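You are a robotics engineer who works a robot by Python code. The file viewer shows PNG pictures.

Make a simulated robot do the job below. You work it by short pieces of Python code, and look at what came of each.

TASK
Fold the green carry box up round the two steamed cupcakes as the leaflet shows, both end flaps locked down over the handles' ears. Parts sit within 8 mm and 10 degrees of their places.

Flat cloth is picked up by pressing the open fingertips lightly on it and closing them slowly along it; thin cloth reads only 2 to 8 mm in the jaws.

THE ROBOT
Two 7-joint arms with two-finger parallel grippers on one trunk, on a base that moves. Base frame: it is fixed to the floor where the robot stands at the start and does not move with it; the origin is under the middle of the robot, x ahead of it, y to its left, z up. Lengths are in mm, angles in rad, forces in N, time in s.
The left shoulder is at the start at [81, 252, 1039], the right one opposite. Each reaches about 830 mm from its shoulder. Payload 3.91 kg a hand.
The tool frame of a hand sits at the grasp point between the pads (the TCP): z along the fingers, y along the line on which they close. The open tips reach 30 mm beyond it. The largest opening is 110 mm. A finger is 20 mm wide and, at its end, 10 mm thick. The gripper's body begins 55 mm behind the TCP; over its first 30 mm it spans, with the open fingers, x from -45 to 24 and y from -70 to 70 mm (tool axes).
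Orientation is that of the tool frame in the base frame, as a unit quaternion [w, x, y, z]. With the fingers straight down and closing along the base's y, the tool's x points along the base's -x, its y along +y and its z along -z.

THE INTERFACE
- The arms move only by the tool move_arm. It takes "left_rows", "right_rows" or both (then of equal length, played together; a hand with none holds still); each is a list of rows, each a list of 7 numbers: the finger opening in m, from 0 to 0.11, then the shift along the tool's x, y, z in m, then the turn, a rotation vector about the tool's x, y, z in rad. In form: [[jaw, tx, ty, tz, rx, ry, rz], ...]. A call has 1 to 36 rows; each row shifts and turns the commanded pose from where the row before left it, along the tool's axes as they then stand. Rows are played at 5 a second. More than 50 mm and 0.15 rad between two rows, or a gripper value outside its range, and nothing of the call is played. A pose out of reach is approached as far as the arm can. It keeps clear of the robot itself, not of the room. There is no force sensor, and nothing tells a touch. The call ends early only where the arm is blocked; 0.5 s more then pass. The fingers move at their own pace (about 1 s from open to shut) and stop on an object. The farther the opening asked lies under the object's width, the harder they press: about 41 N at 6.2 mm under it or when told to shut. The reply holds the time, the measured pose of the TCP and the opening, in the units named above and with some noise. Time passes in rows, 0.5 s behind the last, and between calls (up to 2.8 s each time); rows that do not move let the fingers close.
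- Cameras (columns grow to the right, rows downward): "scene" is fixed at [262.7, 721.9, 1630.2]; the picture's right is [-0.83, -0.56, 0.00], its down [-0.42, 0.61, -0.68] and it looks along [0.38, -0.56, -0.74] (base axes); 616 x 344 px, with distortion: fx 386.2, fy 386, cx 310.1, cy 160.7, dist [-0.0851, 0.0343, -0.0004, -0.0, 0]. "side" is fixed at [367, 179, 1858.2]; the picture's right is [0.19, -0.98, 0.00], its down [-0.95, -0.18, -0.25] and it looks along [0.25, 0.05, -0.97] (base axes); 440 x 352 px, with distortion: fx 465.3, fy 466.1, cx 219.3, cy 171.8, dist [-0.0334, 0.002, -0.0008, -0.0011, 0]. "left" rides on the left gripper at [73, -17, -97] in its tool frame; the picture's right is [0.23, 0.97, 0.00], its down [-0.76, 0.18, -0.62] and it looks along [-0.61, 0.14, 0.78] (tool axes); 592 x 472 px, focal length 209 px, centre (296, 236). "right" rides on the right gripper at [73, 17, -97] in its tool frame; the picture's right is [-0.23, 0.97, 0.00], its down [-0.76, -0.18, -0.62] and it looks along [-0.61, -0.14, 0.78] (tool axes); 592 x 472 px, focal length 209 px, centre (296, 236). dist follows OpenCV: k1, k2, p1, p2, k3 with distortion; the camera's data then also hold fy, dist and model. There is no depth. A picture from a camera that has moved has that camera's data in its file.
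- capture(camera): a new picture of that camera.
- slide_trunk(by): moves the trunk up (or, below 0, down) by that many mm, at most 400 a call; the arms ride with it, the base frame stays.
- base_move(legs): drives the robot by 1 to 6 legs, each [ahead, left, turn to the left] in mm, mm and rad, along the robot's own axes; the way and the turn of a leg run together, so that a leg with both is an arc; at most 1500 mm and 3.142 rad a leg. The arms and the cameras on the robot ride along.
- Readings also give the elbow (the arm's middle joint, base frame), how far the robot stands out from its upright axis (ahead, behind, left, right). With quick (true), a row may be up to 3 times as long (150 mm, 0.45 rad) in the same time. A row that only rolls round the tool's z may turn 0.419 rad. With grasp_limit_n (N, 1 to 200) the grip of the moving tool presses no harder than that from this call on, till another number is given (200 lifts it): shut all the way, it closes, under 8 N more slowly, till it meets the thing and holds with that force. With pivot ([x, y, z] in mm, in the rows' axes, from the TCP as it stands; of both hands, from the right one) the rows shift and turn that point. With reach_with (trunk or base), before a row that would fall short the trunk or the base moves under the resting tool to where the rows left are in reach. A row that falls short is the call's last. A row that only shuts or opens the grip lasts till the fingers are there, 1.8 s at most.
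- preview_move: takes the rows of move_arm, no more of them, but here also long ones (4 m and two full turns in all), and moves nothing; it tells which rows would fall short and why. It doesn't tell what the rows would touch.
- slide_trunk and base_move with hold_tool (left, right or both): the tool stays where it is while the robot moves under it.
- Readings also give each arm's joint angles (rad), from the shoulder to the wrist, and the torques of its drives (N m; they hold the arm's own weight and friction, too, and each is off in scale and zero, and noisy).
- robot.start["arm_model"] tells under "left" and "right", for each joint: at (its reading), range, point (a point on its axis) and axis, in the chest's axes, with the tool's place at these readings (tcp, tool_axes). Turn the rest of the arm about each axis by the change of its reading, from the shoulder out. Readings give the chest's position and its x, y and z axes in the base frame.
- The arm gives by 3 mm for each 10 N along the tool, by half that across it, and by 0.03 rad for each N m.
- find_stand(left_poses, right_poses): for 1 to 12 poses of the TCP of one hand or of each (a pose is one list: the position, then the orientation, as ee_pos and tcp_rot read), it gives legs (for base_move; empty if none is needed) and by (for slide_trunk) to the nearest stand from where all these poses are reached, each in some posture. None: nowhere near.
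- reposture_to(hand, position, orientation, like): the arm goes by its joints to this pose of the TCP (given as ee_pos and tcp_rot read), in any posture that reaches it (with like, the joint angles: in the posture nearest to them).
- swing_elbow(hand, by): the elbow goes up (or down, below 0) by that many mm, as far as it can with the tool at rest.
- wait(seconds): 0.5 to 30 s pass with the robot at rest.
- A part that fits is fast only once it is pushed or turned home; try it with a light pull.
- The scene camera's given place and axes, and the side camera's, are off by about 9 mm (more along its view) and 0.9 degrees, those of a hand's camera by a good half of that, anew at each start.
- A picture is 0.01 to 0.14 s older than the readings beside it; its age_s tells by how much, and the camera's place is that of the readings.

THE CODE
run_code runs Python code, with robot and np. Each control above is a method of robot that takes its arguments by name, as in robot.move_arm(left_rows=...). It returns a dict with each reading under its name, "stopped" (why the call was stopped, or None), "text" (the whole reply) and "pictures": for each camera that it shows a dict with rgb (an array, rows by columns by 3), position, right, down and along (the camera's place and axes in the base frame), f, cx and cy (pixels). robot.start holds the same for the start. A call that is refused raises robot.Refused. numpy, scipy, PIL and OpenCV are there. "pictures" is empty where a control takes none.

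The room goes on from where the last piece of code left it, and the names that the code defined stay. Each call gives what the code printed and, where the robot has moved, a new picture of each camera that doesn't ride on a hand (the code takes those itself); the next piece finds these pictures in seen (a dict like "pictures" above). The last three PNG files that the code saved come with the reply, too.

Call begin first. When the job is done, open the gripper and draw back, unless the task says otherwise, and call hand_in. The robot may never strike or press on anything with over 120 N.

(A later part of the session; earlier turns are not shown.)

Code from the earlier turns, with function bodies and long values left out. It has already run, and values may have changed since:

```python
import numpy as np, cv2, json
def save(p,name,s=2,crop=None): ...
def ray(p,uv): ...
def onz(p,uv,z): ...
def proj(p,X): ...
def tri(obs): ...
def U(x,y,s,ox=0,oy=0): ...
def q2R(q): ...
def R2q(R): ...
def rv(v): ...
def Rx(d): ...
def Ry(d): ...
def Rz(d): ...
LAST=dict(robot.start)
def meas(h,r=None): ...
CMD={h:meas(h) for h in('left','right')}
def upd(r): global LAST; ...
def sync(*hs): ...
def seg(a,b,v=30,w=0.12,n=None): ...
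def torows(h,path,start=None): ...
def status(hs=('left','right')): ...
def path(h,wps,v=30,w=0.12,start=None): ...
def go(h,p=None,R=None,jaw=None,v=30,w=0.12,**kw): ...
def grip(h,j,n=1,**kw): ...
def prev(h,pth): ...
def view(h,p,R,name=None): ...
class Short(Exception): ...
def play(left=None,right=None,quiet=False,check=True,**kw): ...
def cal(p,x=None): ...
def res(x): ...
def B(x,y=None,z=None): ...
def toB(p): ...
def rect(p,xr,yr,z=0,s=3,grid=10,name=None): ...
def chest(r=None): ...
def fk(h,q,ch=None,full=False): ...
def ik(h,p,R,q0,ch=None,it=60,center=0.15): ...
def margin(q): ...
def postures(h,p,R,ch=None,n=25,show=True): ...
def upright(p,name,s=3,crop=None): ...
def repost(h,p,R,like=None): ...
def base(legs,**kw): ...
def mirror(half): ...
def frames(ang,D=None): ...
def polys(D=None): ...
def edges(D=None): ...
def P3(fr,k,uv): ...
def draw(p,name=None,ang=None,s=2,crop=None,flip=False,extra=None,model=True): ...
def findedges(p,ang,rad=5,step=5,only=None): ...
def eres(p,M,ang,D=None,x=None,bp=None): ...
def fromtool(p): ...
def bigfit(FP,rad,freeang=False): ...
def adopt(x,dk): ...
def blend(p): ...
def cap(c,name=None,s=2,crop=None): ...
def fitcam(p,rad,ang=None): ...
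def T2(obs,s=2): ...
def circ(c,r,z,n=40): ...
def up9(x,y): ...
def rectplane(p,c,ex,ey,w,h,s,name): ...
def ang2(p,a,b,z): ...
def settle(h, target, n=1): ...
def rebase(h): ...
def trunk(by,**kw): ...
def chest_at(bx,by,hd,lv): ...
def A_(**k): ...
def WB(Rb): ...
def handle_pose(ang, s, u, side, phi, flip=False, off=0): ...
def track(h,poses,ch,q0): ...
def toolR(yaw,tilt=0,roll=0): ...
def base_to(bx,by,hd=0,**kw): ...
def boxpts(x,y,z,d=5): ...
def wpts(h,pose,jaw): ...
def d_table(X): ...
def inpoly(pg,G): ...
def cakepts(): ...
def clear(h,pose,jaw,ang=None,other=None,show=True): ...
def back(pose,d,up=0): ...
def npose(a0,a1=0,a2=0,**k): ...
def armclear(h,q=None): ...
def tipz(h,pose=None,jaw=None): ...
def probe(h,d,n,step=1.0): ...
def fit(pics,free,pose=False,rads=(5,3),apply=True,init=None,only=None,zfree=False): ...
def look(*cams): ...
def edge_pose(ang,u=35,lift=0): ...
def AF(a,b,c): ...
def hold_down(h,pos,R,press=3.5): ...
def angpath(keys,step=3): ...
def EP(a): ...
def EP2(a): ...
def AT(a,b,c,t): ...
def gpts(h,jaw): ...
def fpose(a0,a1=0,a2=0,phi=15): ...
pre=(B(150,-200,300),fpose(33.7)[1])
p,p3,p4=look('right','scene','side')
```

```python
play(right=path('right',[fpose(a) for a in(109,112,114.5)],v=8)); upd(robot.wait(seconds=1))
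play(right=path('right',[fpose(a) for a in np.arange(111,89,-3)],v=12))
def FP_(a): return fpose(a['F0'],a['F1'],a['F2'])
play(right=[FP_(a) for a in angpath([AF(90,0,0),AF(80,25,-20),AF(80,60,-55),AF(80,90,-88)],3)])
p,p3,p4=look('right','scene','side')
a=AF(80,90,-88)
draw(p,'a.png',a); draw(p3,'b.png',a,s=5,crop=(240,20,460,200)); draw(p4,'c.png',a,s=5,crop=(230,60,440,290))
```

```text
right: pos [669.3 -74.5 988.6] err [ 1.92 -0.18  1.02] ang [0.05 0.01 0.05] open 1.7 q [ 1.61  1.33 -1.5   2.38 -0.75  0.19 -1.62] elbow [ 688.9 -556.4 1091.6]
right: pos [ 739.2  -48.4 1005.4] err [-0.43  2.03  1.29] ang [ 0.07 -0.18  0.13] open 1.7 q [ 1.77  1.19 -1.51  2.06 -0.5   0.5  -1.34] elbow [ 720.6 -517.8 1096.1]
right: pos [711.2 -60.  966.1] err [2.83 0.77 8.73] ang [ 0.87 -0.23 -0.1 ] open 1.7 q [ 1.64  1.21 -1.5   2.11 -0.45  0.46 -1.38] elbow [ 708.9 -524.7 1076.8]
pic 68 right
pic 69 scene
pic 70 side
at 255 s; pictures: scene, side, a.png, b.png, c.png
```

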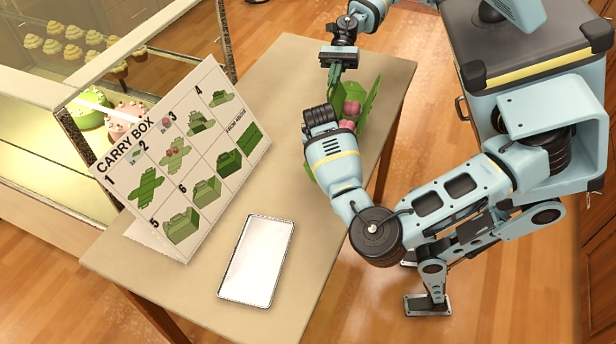

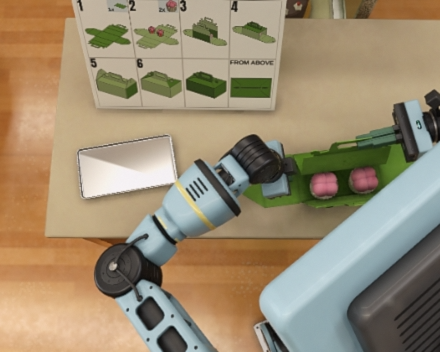

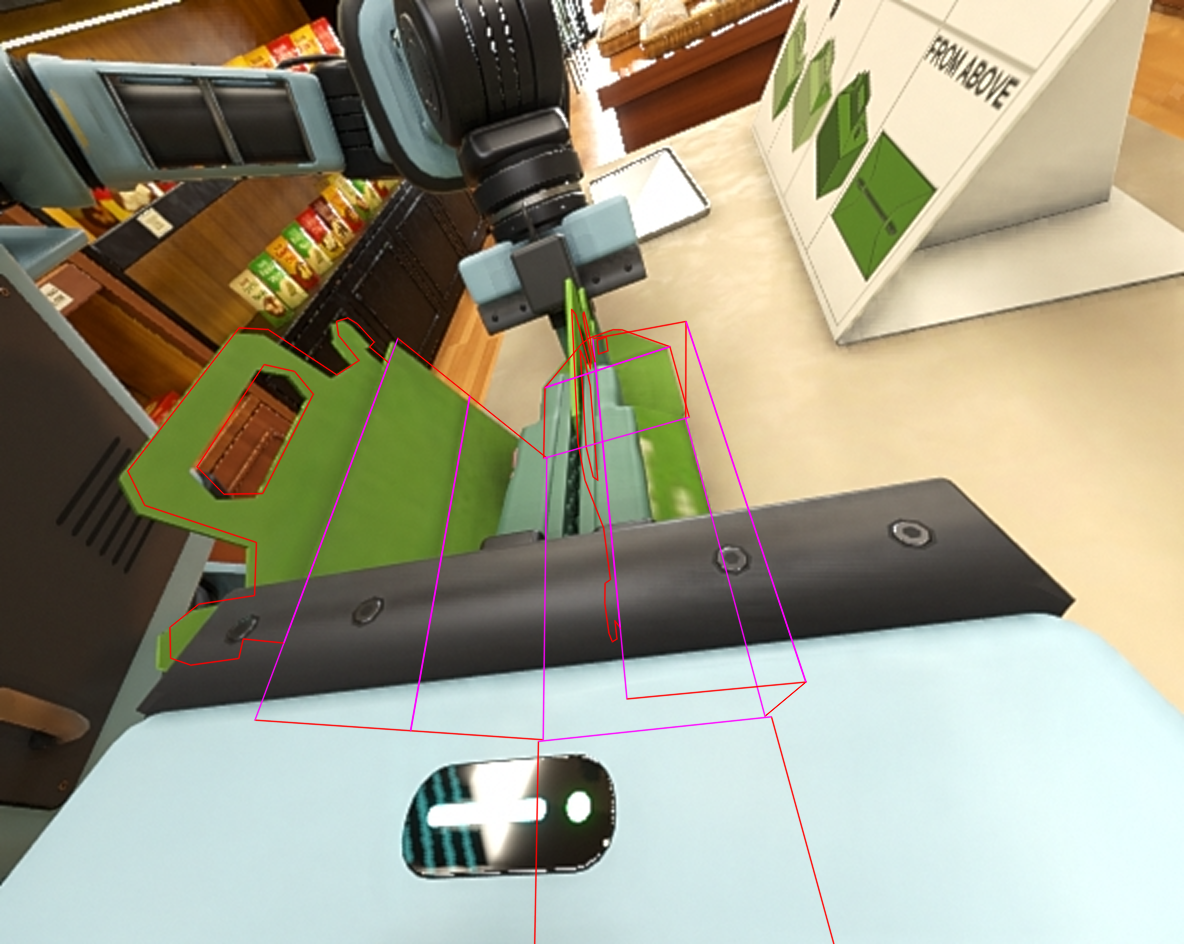

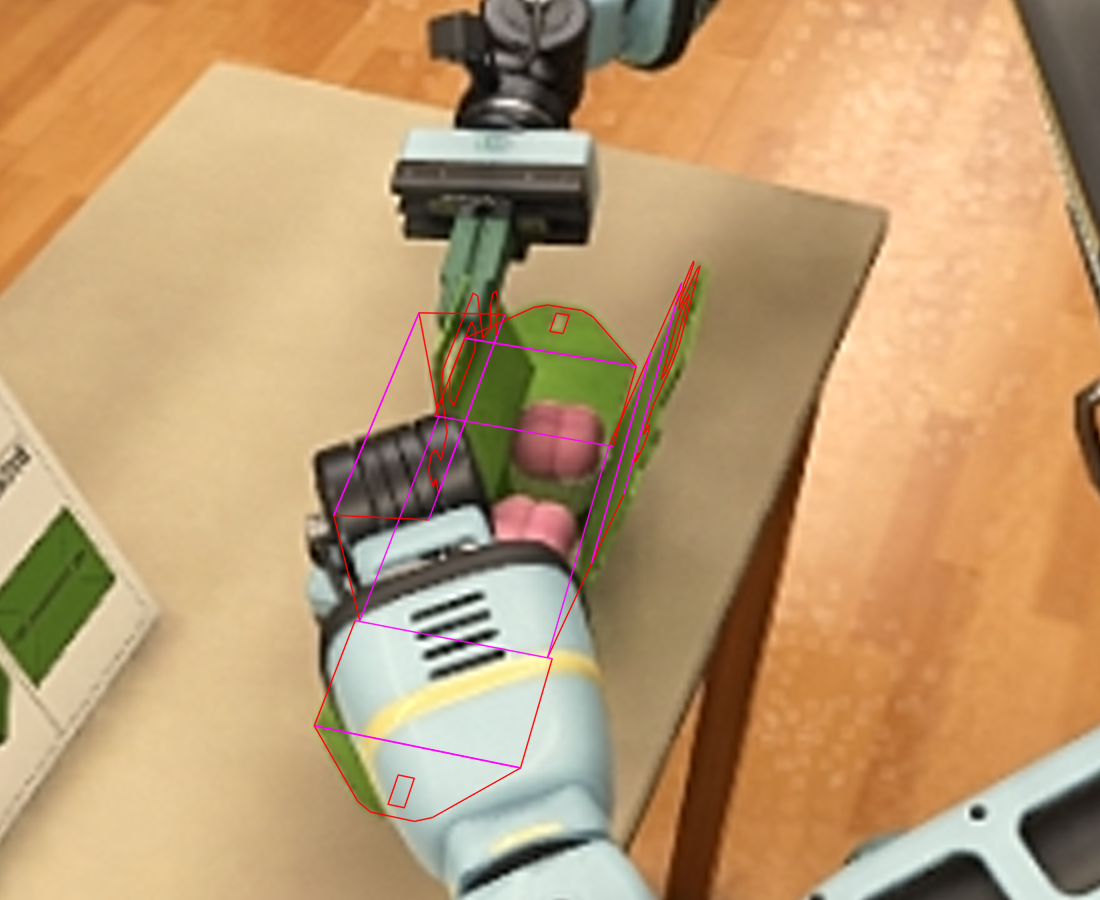

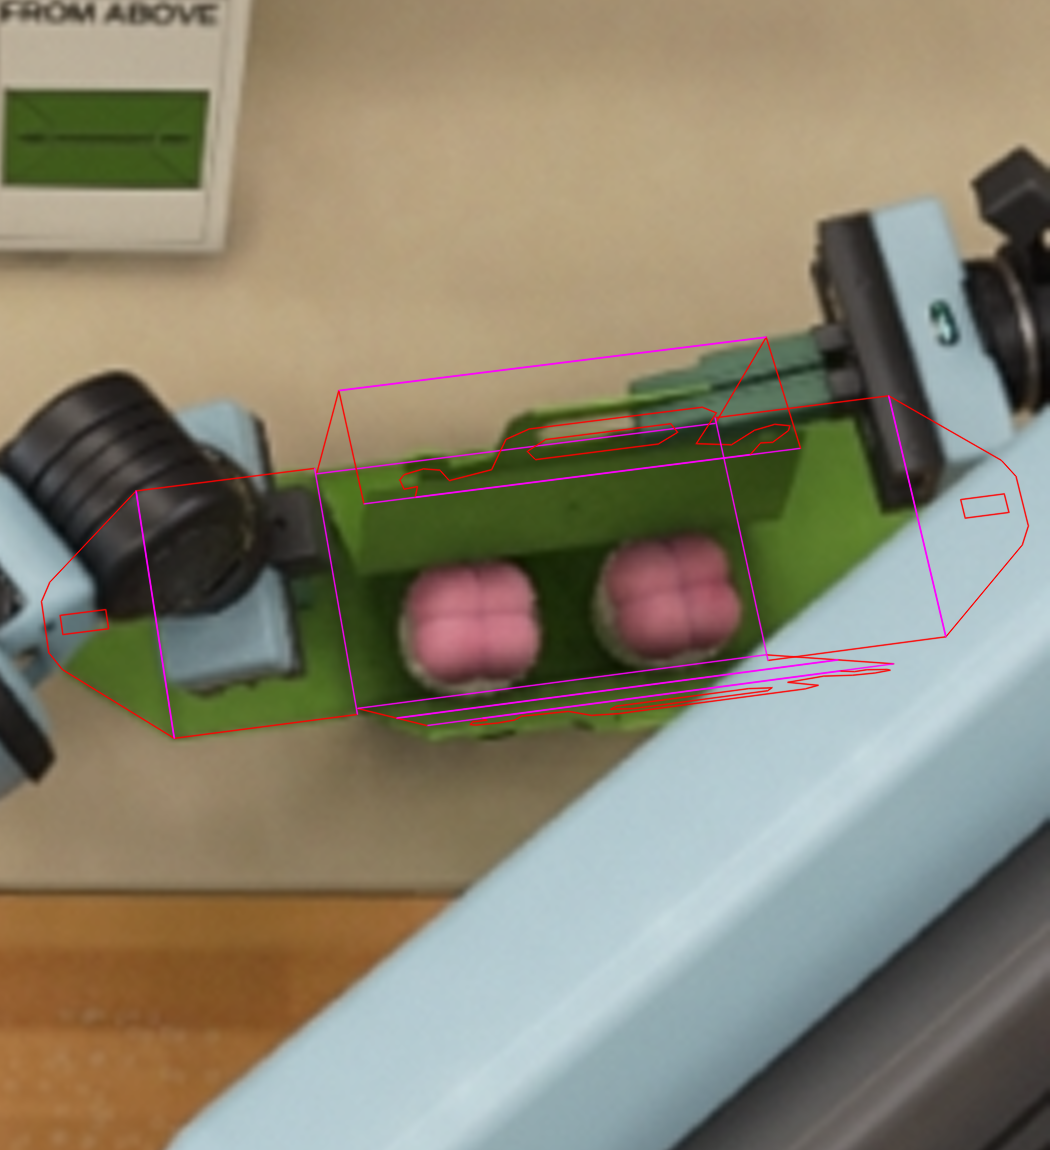

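```python
pbad=(p,p3,p4); print(LAST['right_joint torques'])
fit([p3,p4],['F0','F1','F2','N0'],init=dict(F0=135,F1=-80,F2=27),rads=(6,4,3),pose=True,apply=False)
play(right=[FP_(a) for a in angpath([AF(80,90,-88),AF(80,60,-55),AF(80,25,-20),AF(90,0,0)],3)])
print(LAST['right_joint torques'])
p,p3,p4=look('right','scene','side')
a=AF(90,0,0)
draw(p,'a.png',a); draw(p3,'b.png',a,s=5,crop=(240,20,460,200)); draw(p4,'c.png',a,s=5,crop=(230,60,440,290))
```

```text
[3.11, 2.33, -1.52, 2.08, -1.01, 1.3, 0.06]
n [69, 46] med 0.65 {'F0': 131.5, 'F1': -67.0, 'F2': 23.3, 'N0': 74.6} [675.35 -32.57 820.6 ] 18.65
right: pos [ 739.1  -49.6 1004.1] err [-0.53  0.83 -0.01] ang [-0.16  0.18  0.01] open 1.7 q [ 1.74  1.19 -1.47  2.07 -0.54  0.5  -1.31] elbow [ 717.9 -519.6 1091.6]
[13.92, 3.79, 9.29, 1.06, 0.71, -0.51, -0.24]
pic 71 right
pic 72 scene
pic 73 side
at 261 s; pictures: scene, side, a.png, b.png, c.png
```

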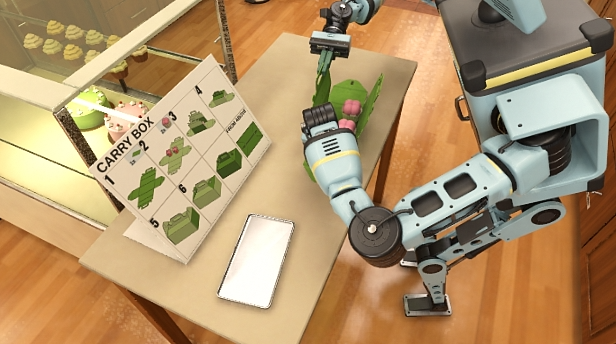

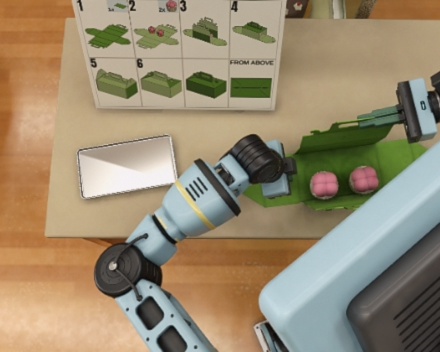

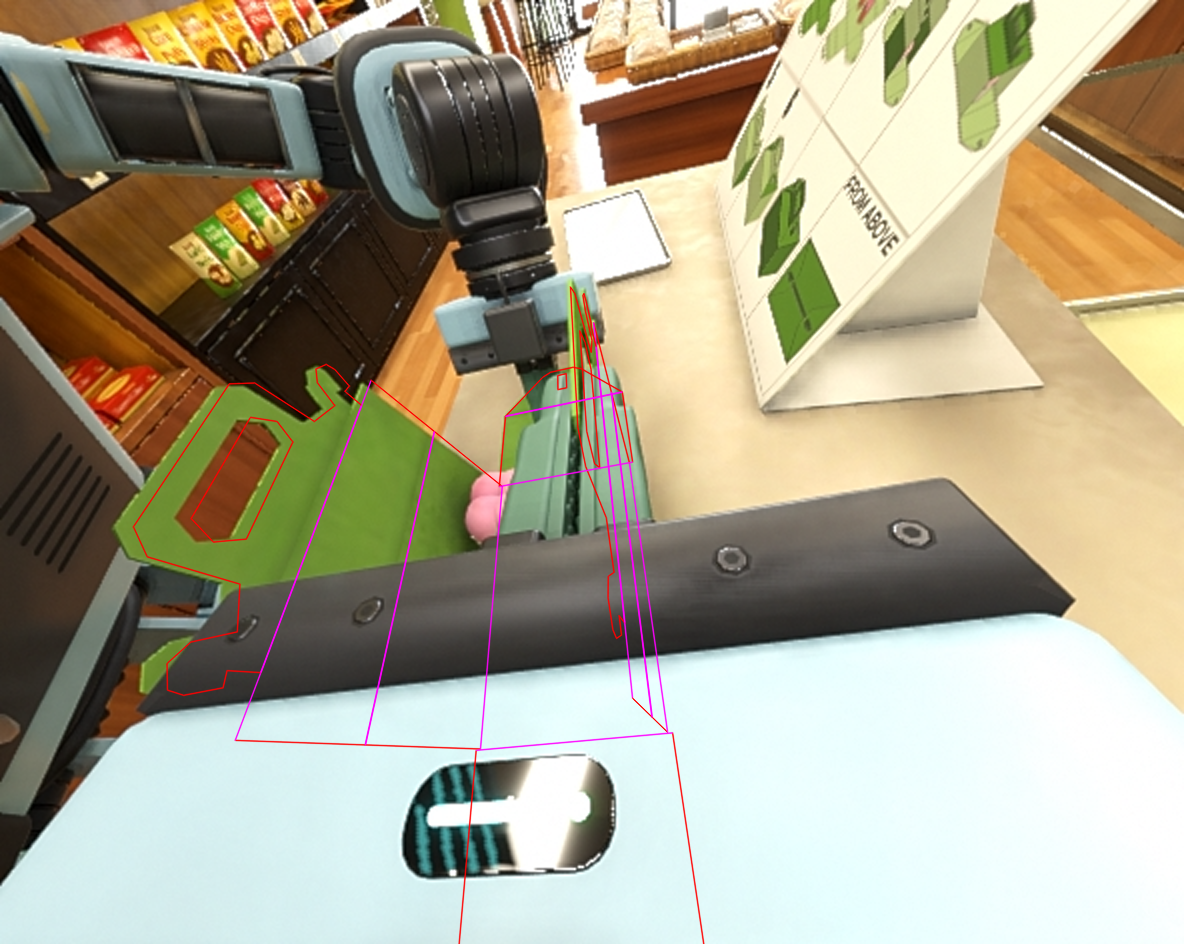

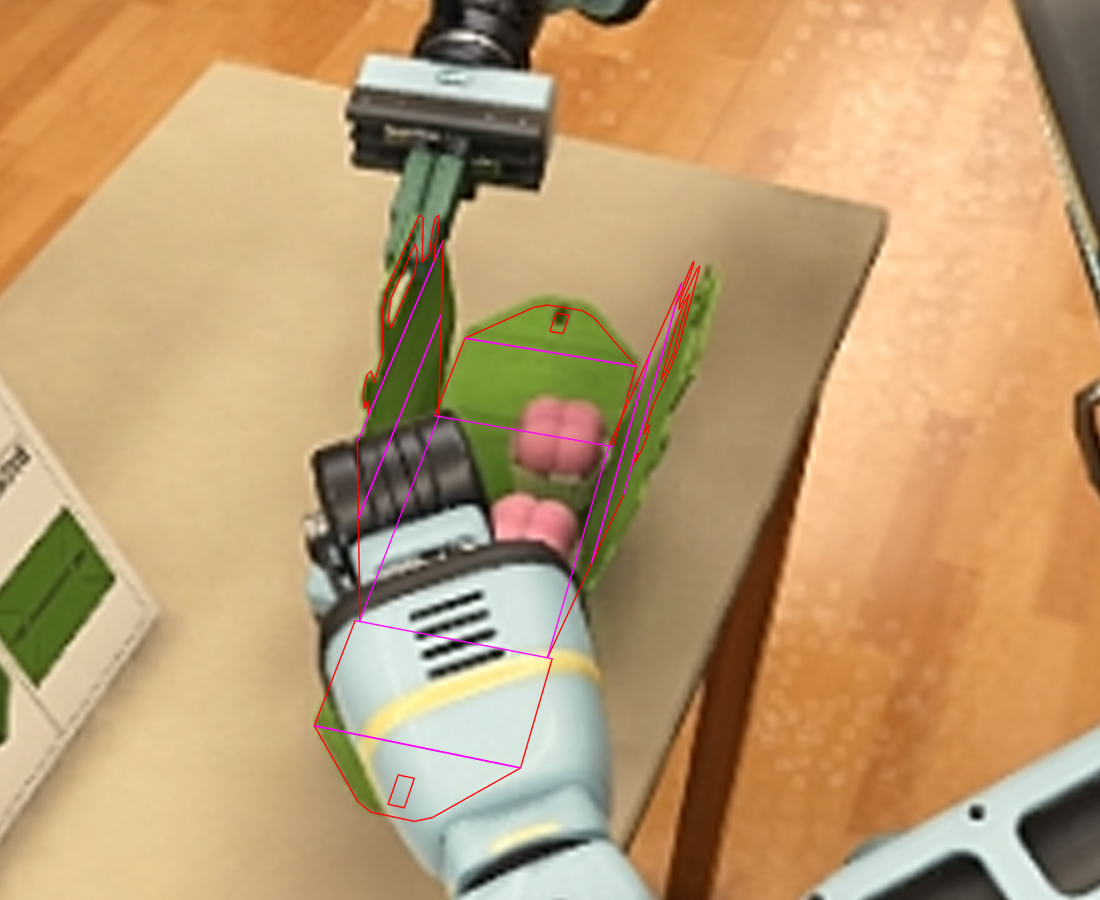

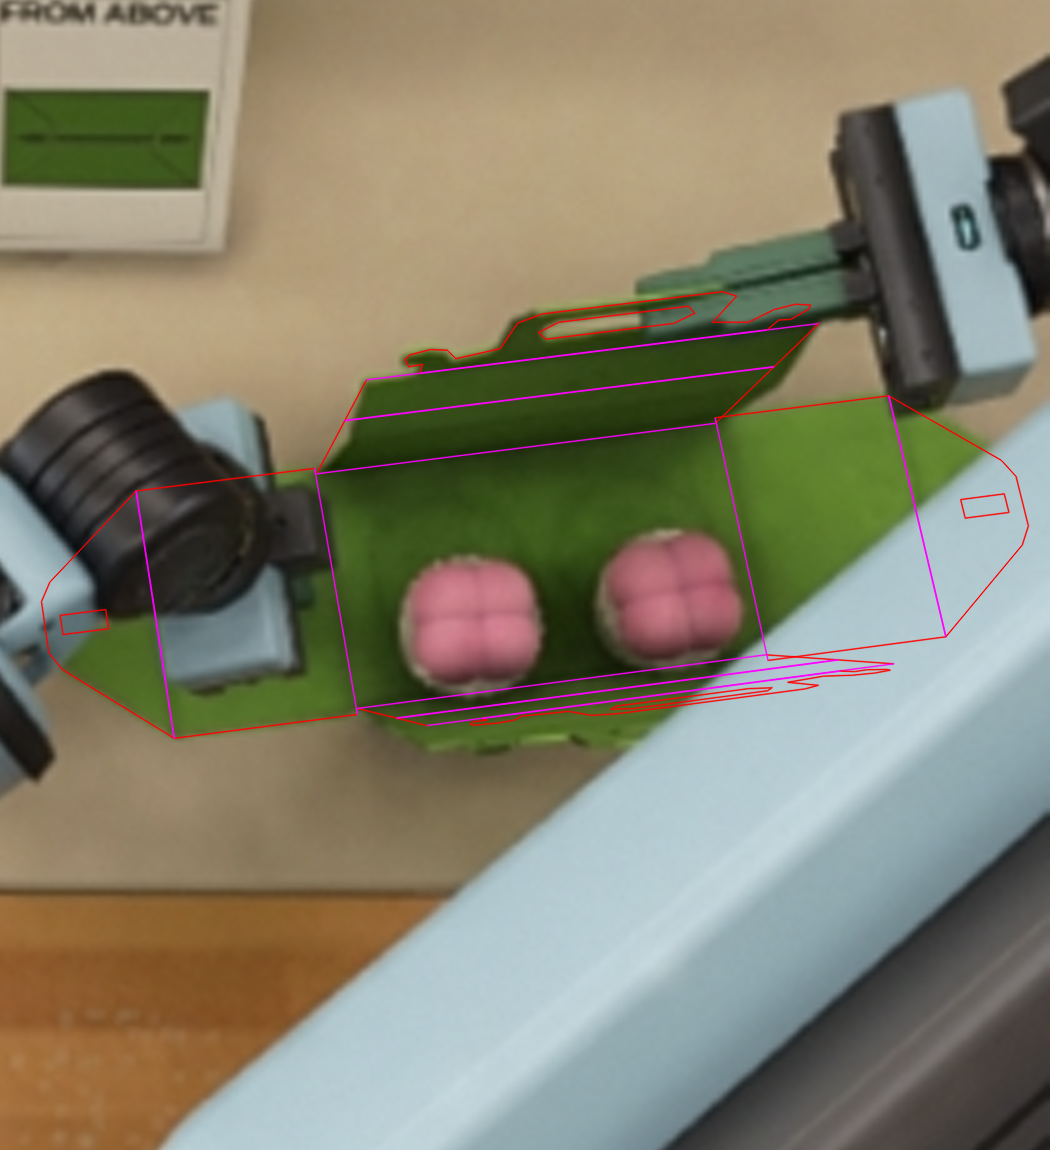

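```python
play(right=[FP_(a) for a in angpath([AF(90,0,0),AF(95,-15,8),AF(95,-27,5)],3)])
p,p3,p4=look('right','scene','side')
fit([p,p3,p4],['F0','F1','F2','N0'],init=dict(F0=95,F1=-27,F2=5),rads=(6,4,3),pose=True)
draw(p,'a.png'); draw(p3,'b.png',s=5,crop=(240,20,460,200)); draw(p4,'c.png',s=5,crop=(230,60,440,290))
```

```text
right: pos [765.  -40.1 998.4] err [-0.63  1.73  0.67] ang [ 0.28 -0.15 -0.06] open 1.7 q [ 1.8   1.12 -1.54  1.9  -0.38  0.65 -1.17] elbow [ 732.5 -498.  1090.9]
pic 74 right
pic 75 scene
pic 76 side
n [110, 105, 96] med 1.05 {'F0': 93.1, 'F1': -23.5, 'F2': 1.8, 'N0': 73.6} [675.75 -31.43 820.61] 18.59
at 264 s; pictures: scene, side, a.png, b.png, c.png
```

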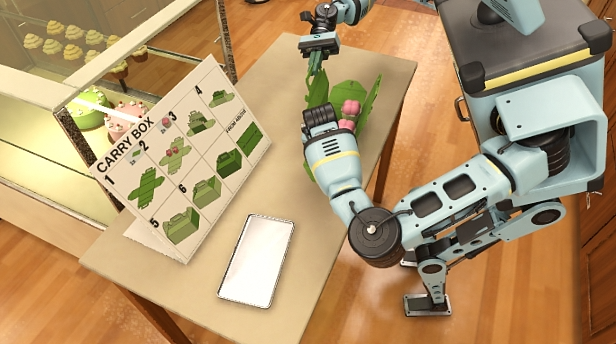

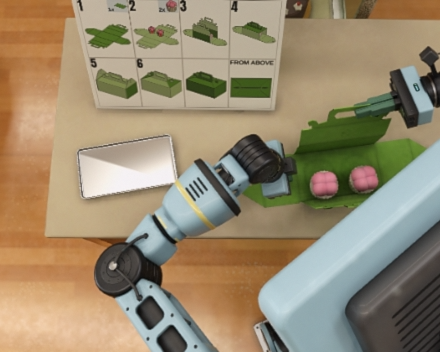

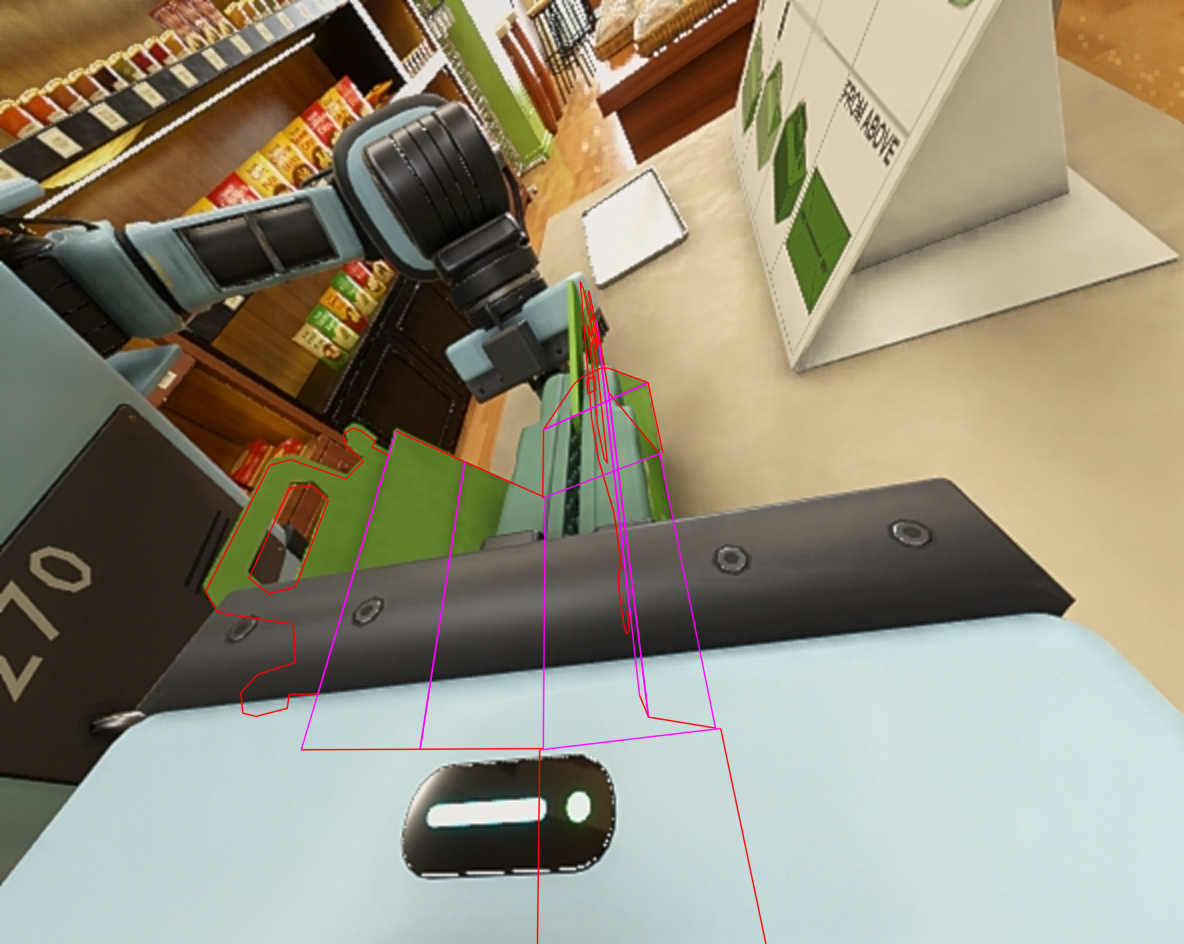

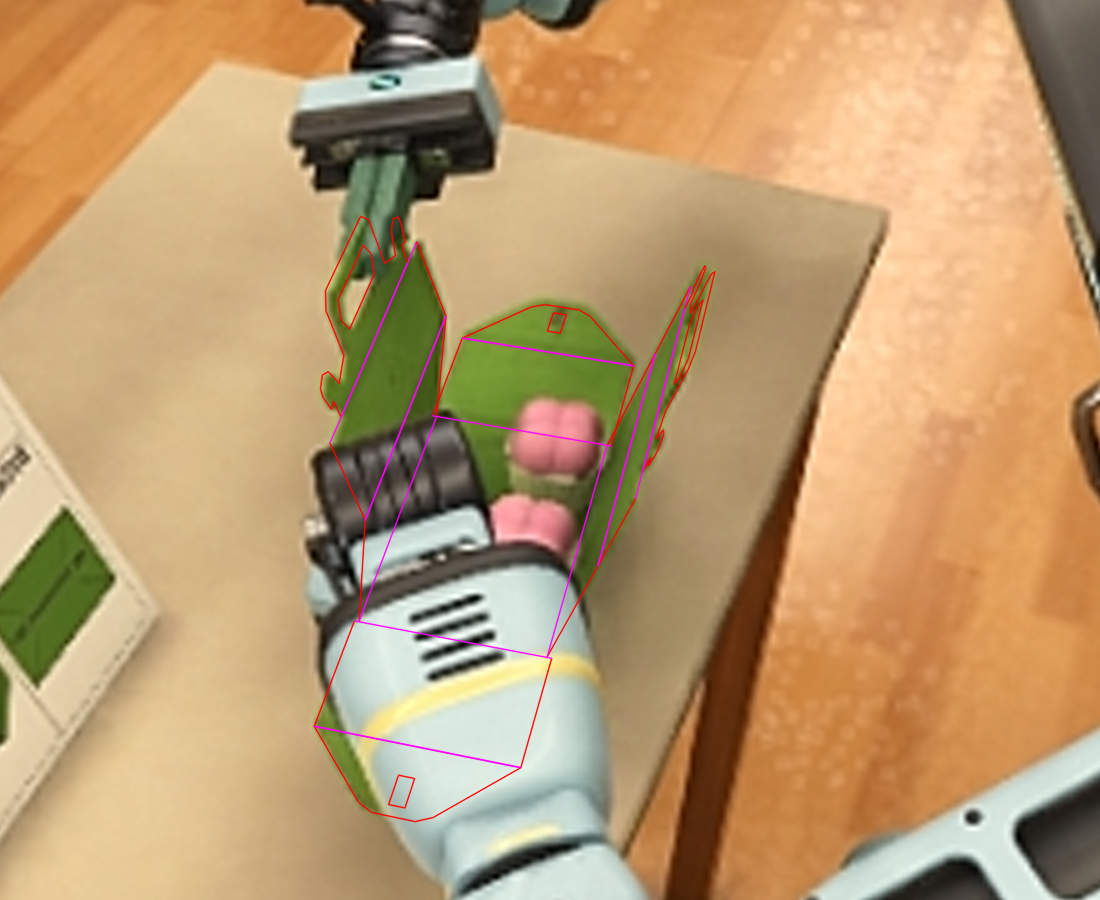

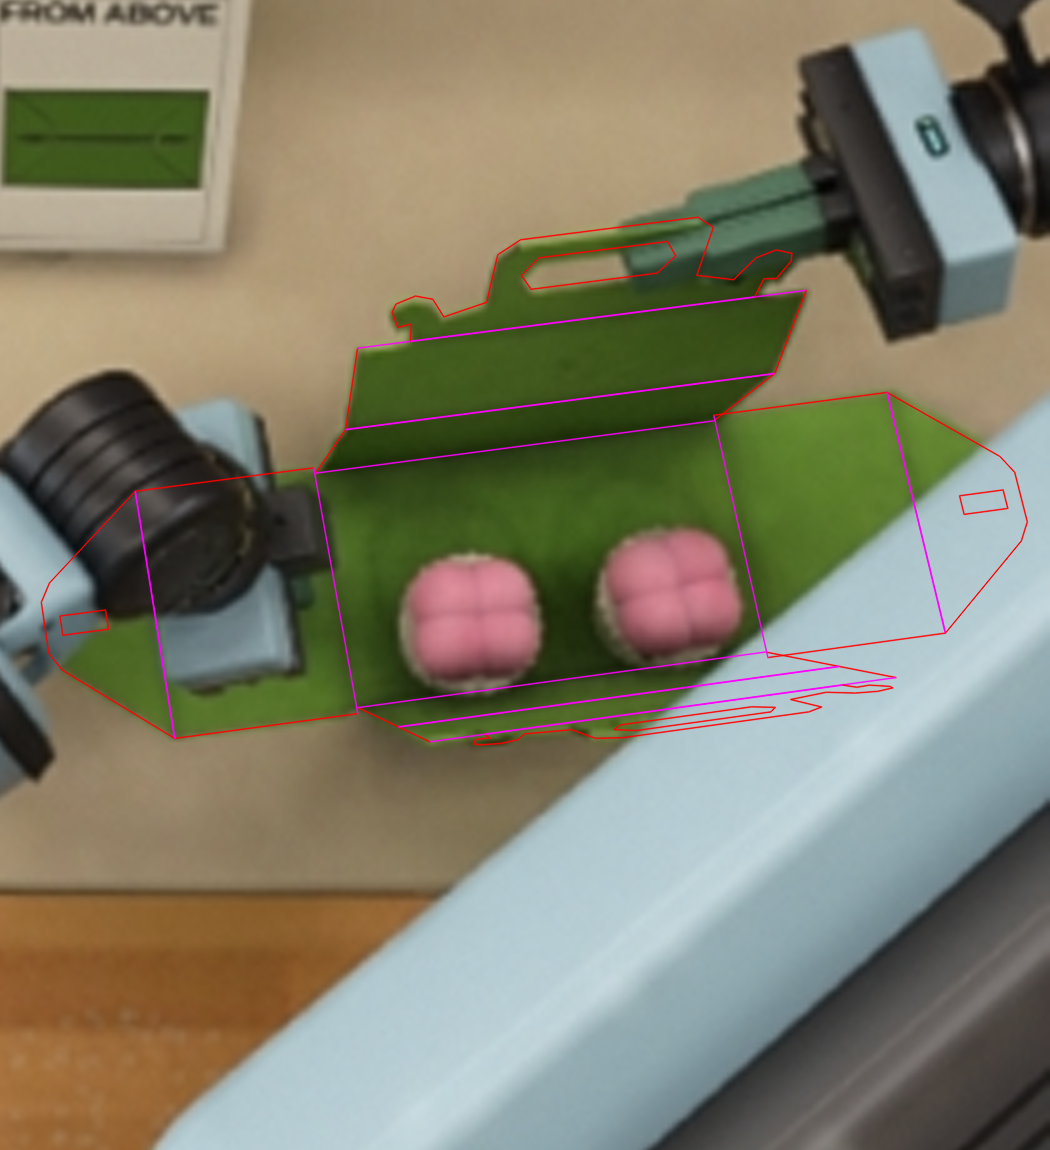

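```python
grip('right',0.012); grip('right',0.04); grip('right',0.07); upd(robot.wait(seconds=1))
p,p3,p4=look('right','scene','side')
fit([p,p3,p4],['F0','F1','F2','N0'],init=dict(F0=93,F1=-25,F2=0,N0=76),rads=(6,4,3),pose=True)
draw(p,'a.png'); draw(p3,'b.png',s=5,crop=(240,20,460,200)); draw(p4,'c.png',s=5,crop=(230,60,440,290))
```

```text
right: pos [766.2 -40.5 997.9] err [0.57 1.33 0.17] ang [ 0.19 -0.16  0.06] open 11.8 q [ 1.8   1.12 -1.54  1.9  -0.38  0.65 -1.17] elbow [ 731.9 -494.4 1091.3]
right: pos [765.9 -40.6 997.9] err [0.27 1.23 0.17] ang [ 0.38 -0.18  0.09] open 39.7 q [ 1.8   1.12 -1.54  1.9  -0.38  0.65 -1.17] elbow [ 731.9 -494.4 1091.3]
right: pos [765.8 -40.7 998. ] err [0.17 1.13 0.27] ang [ 0.38 -0.18  0.09] open 69.6 q [ 1.8   1.12 -1.54  1.9  -0.38  0.65 -1.17] elbow [ 731.9 -494.4 1091.3]
pic 77 right
pic 78 scene
pic 79 side
n [130, 91, 113] med 0.39 {'F0': 93.4, 'F1': -27.3, 'F2': 3.8, 'N0': 73.8} [675.46 -32.22 820.61] 18.48
at 267 s; pictures: scene, side, a.png, b.png, c.png
```

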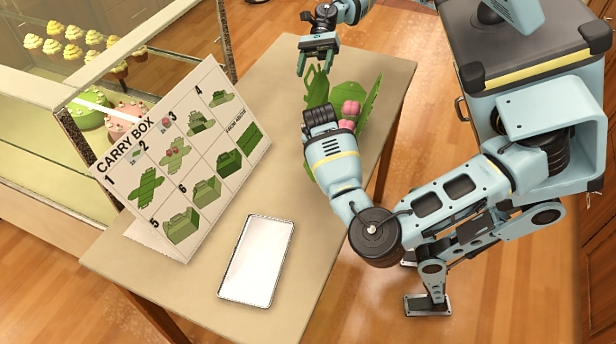

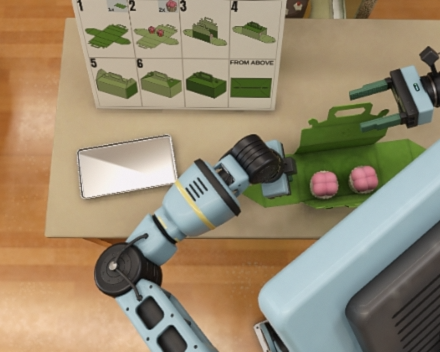

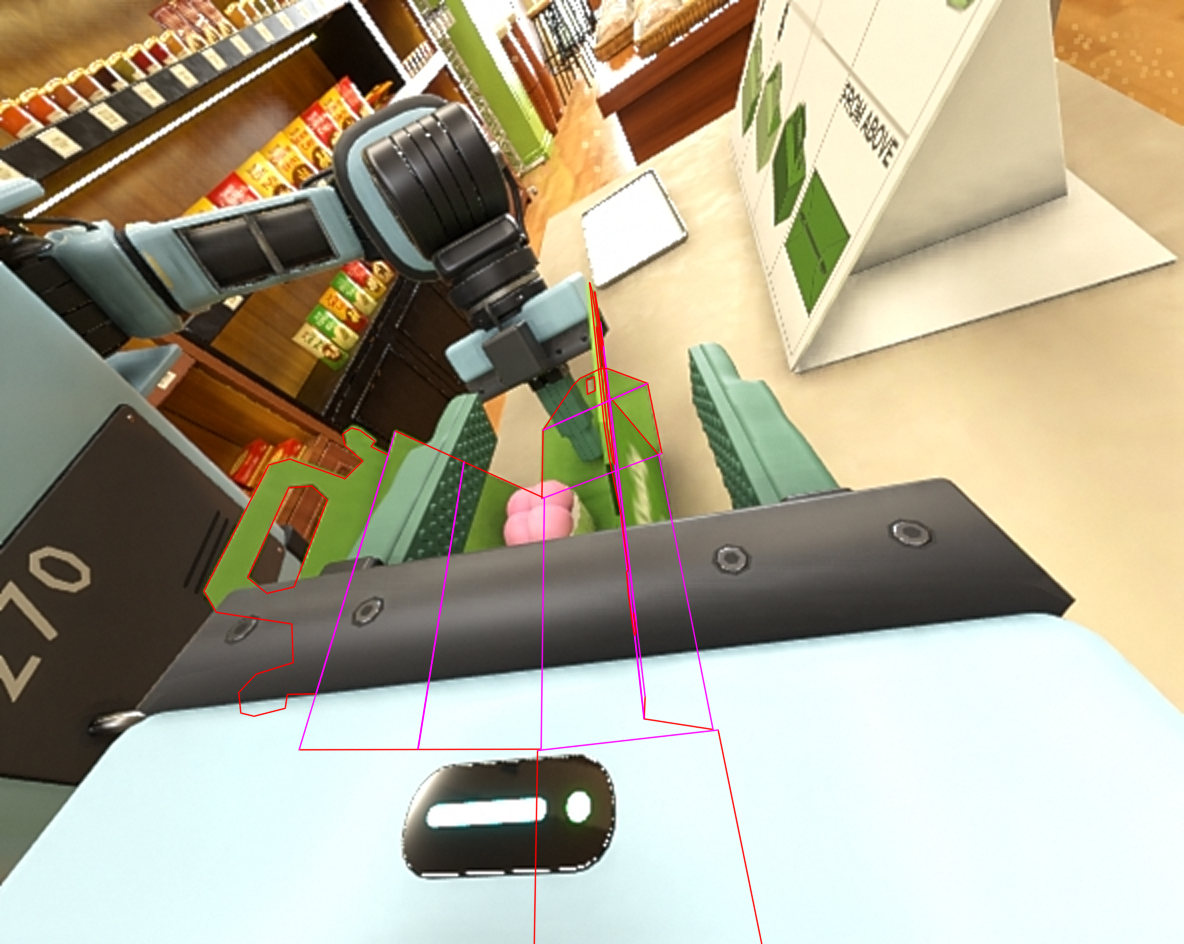

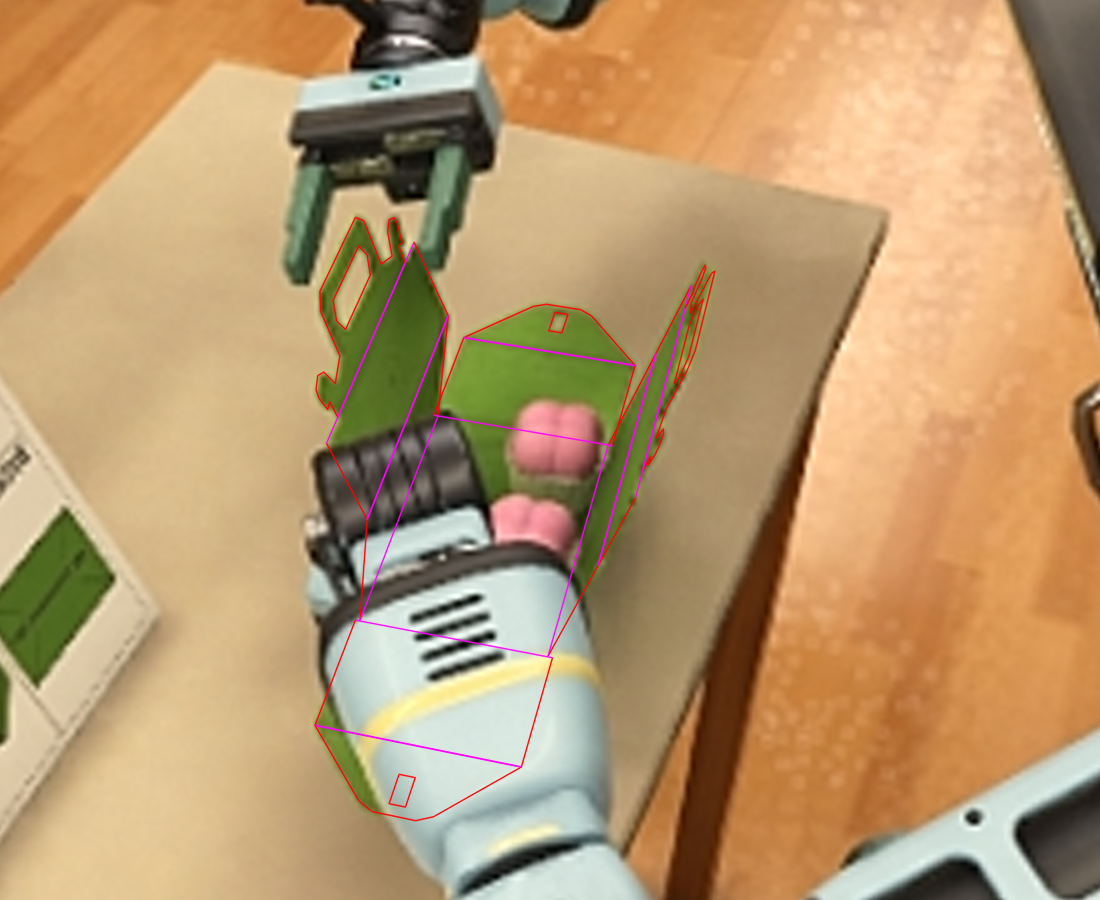

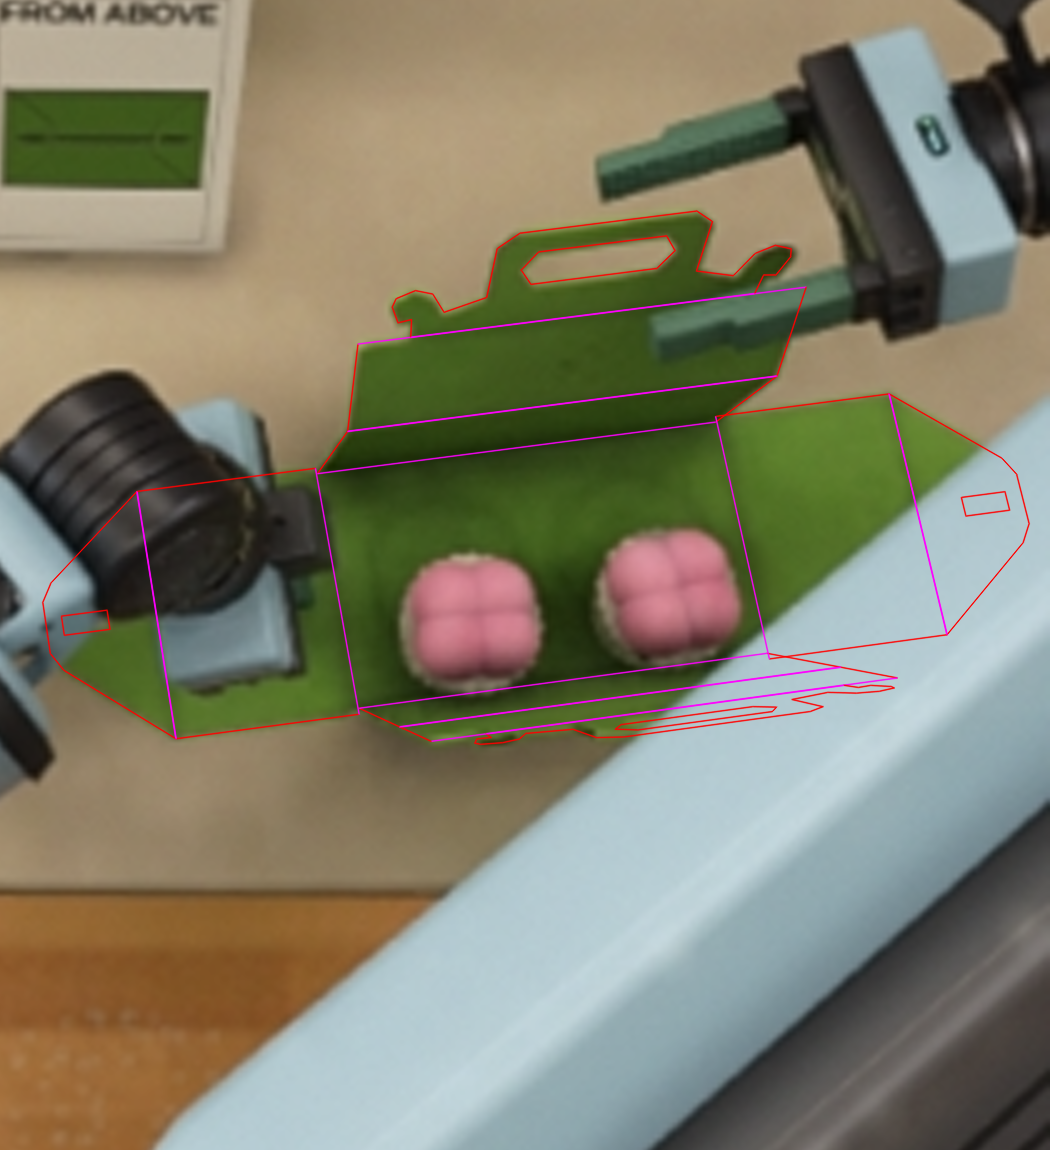

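```python
rebase('right')
a0=AF(93.4,-27.3,3.8)
go('right',*FP_(a0),v=5)
grip('right',0.015); grip('right',0.0,n=2,grasp_limit_n=20)
ks=[a0,AF(65,-28,10),AF(35,-28,20)]
hl=(meas('left'),0)
clear('right',FP_(ks[-1]),0.002,ks[-1],hl)
play(right=[FP_(a) for a in angpath(ks[:2],3)])
p,p3,p4=look('right','scene','side')
draw(p3,'a.png',ks[1],s=5,crop=(240,20,460,200))
```

```text
right: pos [772.  -40.2 997.2] err [-0.17 -0.23  0.82] ang [ 0.01  0.19 -0.18] open 69.6 q [ 1.81  1.11 -1.54  1.86 -0.37  0.68 -1.13] elbow [ 732.6 -492.1 1092.3]
right: pos [771.5 -40.6 997.4] err [-0.67 -0.63  1.02] ang [ 0.14  0.11 -0.18] open 14.7 q [ 1.8   1.11 -1.54  1.87 -0.37  0.68 -1.13] elbow [ 735.8 -495.1 1091.9]
right: pos [771.7 -40.3 997.7] err [-0.47 -0.33  1.32] ang [-0.02  0.16  0.01] open 1.5 q [ 1.81  1.11 -1.54  1.86 -0.37  0.68 -1.13] elbow [ 734.8 -494.7 1090.4]
{'tabF': 57, 'tabB': 15, 'leaf': 122, 'cake': 167, 'B:F1': 21, 'F:F2': 1, 'B:F2': 19, 'hand': 194}
right: pos [843.3 -15.7 964.6] err [-1.64 -0.06  2.67] ang [0.01 0.05 0.33] open 1.5 q [ 1.79  0.87 -1.58  1.38 -0.2   1.   -0.96] elbow [ 760.8 -421.8 1072.9]
pic 80 right
pic 81 scene
pic 82 side
at 274 s; pictures: scene, side, a.png
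```

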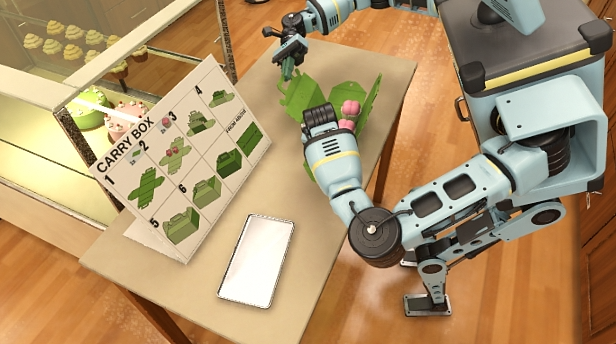

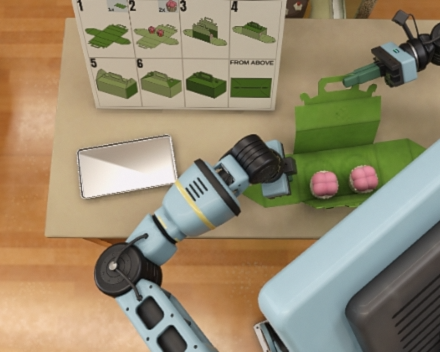

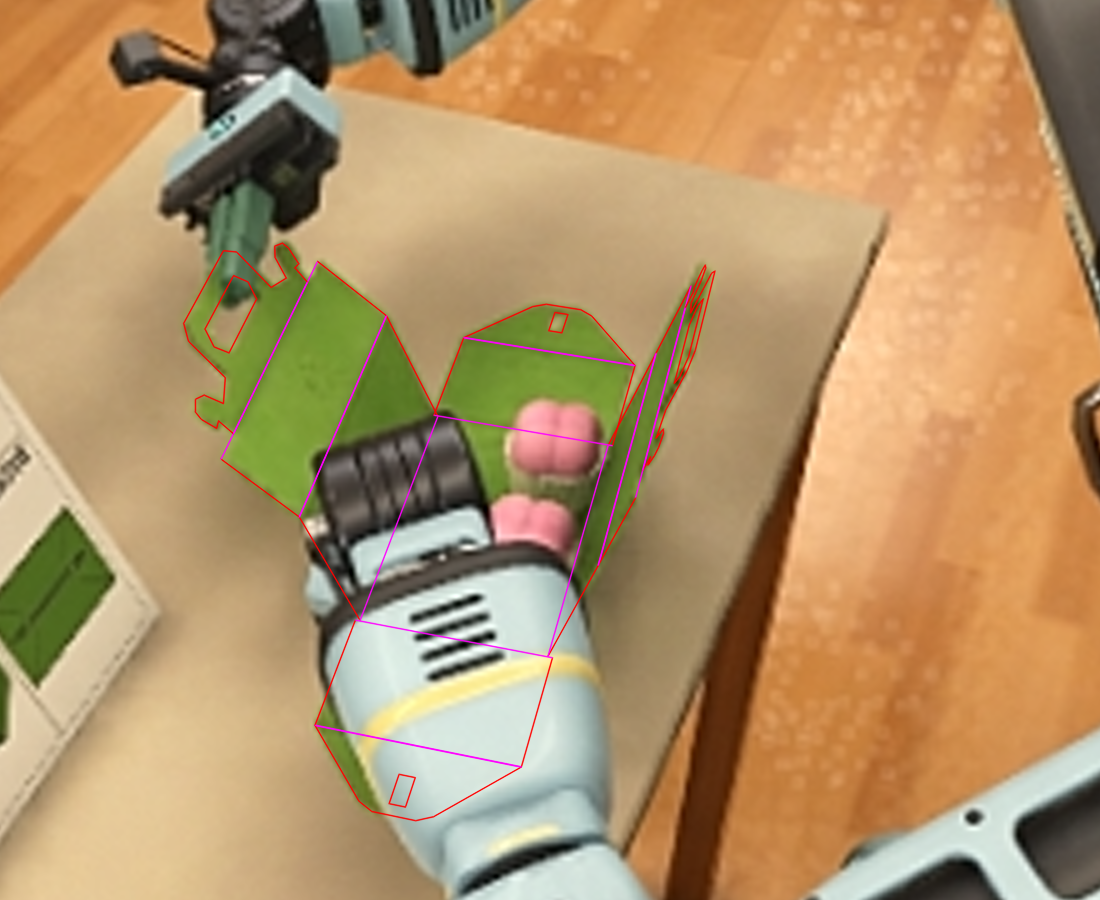

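```python
play(right=[FP_(a) for a in angpath([AF(65,-28,10),AF(36,-28,28)],3)])
p3=cap('scene'); draw(p3,'a.png',AF(36,-28,28),s=5,crop=(240,20,460,200))
play(right=[FP_(a) for a in angpath([AF(36,-28,28),AF(70,-28,4)],3)])
grip('right',0.012); grip('right',0.04); grip('right',0.07); upd(robot.wait(seconds=1))
p,p3,p4=look('right','scene','side')
fit([p,p3,p4],['F0','F1','F2','N0'],init=dict(F0=70,F1=-28,F2=3),rads=(8,5,3),pose=True)
draw(p3,'b.png',s=5,crop=(240,20,460,200)); draw(p4,'c.png',s=5,crop=(230,60,440,290))
for uv in((474,617),(671,590)): print(toB(onz(cal(p4),U(*uv,5,230,60),820.6+53)))
```

```text
right: pos [890.1  -0.4 904.7] err [-0.21  0.08  0.68] ang [-0.08 -0.04 -0.06] open 1.5 q [ 1.7   0.63 -1.58  0.88 -0.15  1.28 -0.92] elbow [ 765.1 -347.3 1033.5]
pic 83 scene
right: pos [837.4 -18.  968.7] err [0.95 0.48 0.97] ang [-0.03 -0.34 -0.29] open 1.5 q [ 1.78  0.9  -1.57  1.42 -0.21  0.98 -0.93] elbow [ 758.2 -429.7 1077. ]
right: pos [837.3 -18.1 968.9] err [0.85 0.38 1.17] ang [ 0.12 -0.3  -0.23] open 11.4 q [ 1.78  0.9  -1.57  1.42 -0.21  0.98 -0.93] elbow [ 755.9 -429.5 1076.2]
right: pos [837.1 -18.2 969. ] err [0.65 0.28 1.27] ang [-0.03 -0.34 -0.29] open 39.7 q [ 1.78  0.9  -1.57  1.43 -0.21  0.98 -0.93] elbow [ 755.9 -429.5 1076.2]
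right: pos [837.  -18.3 969.1] err [0.55 0.18 1.37] ang [-0.03 -0.34 -0.29] open 69.5 q [ 1.78  0.9  -1.57  1.43 -0.21  0.98 -0.93] elbow [ 755.9 -429.5 1076.2]
pic 84 right
pic 85 scene
pic 86 side
n [107, 157, 184] med 0.39 {'F0': 62.6, 'F1': -27.5, 'F2': 4.8, 'N0': 73.7} [675.15 -31.93 820.61] 18.31
[-31.45  48.08  52.99]
[-30.86 -39.32  52.99]
at 283 s; pictures: scene, side, a.png, b.png, c.png
```

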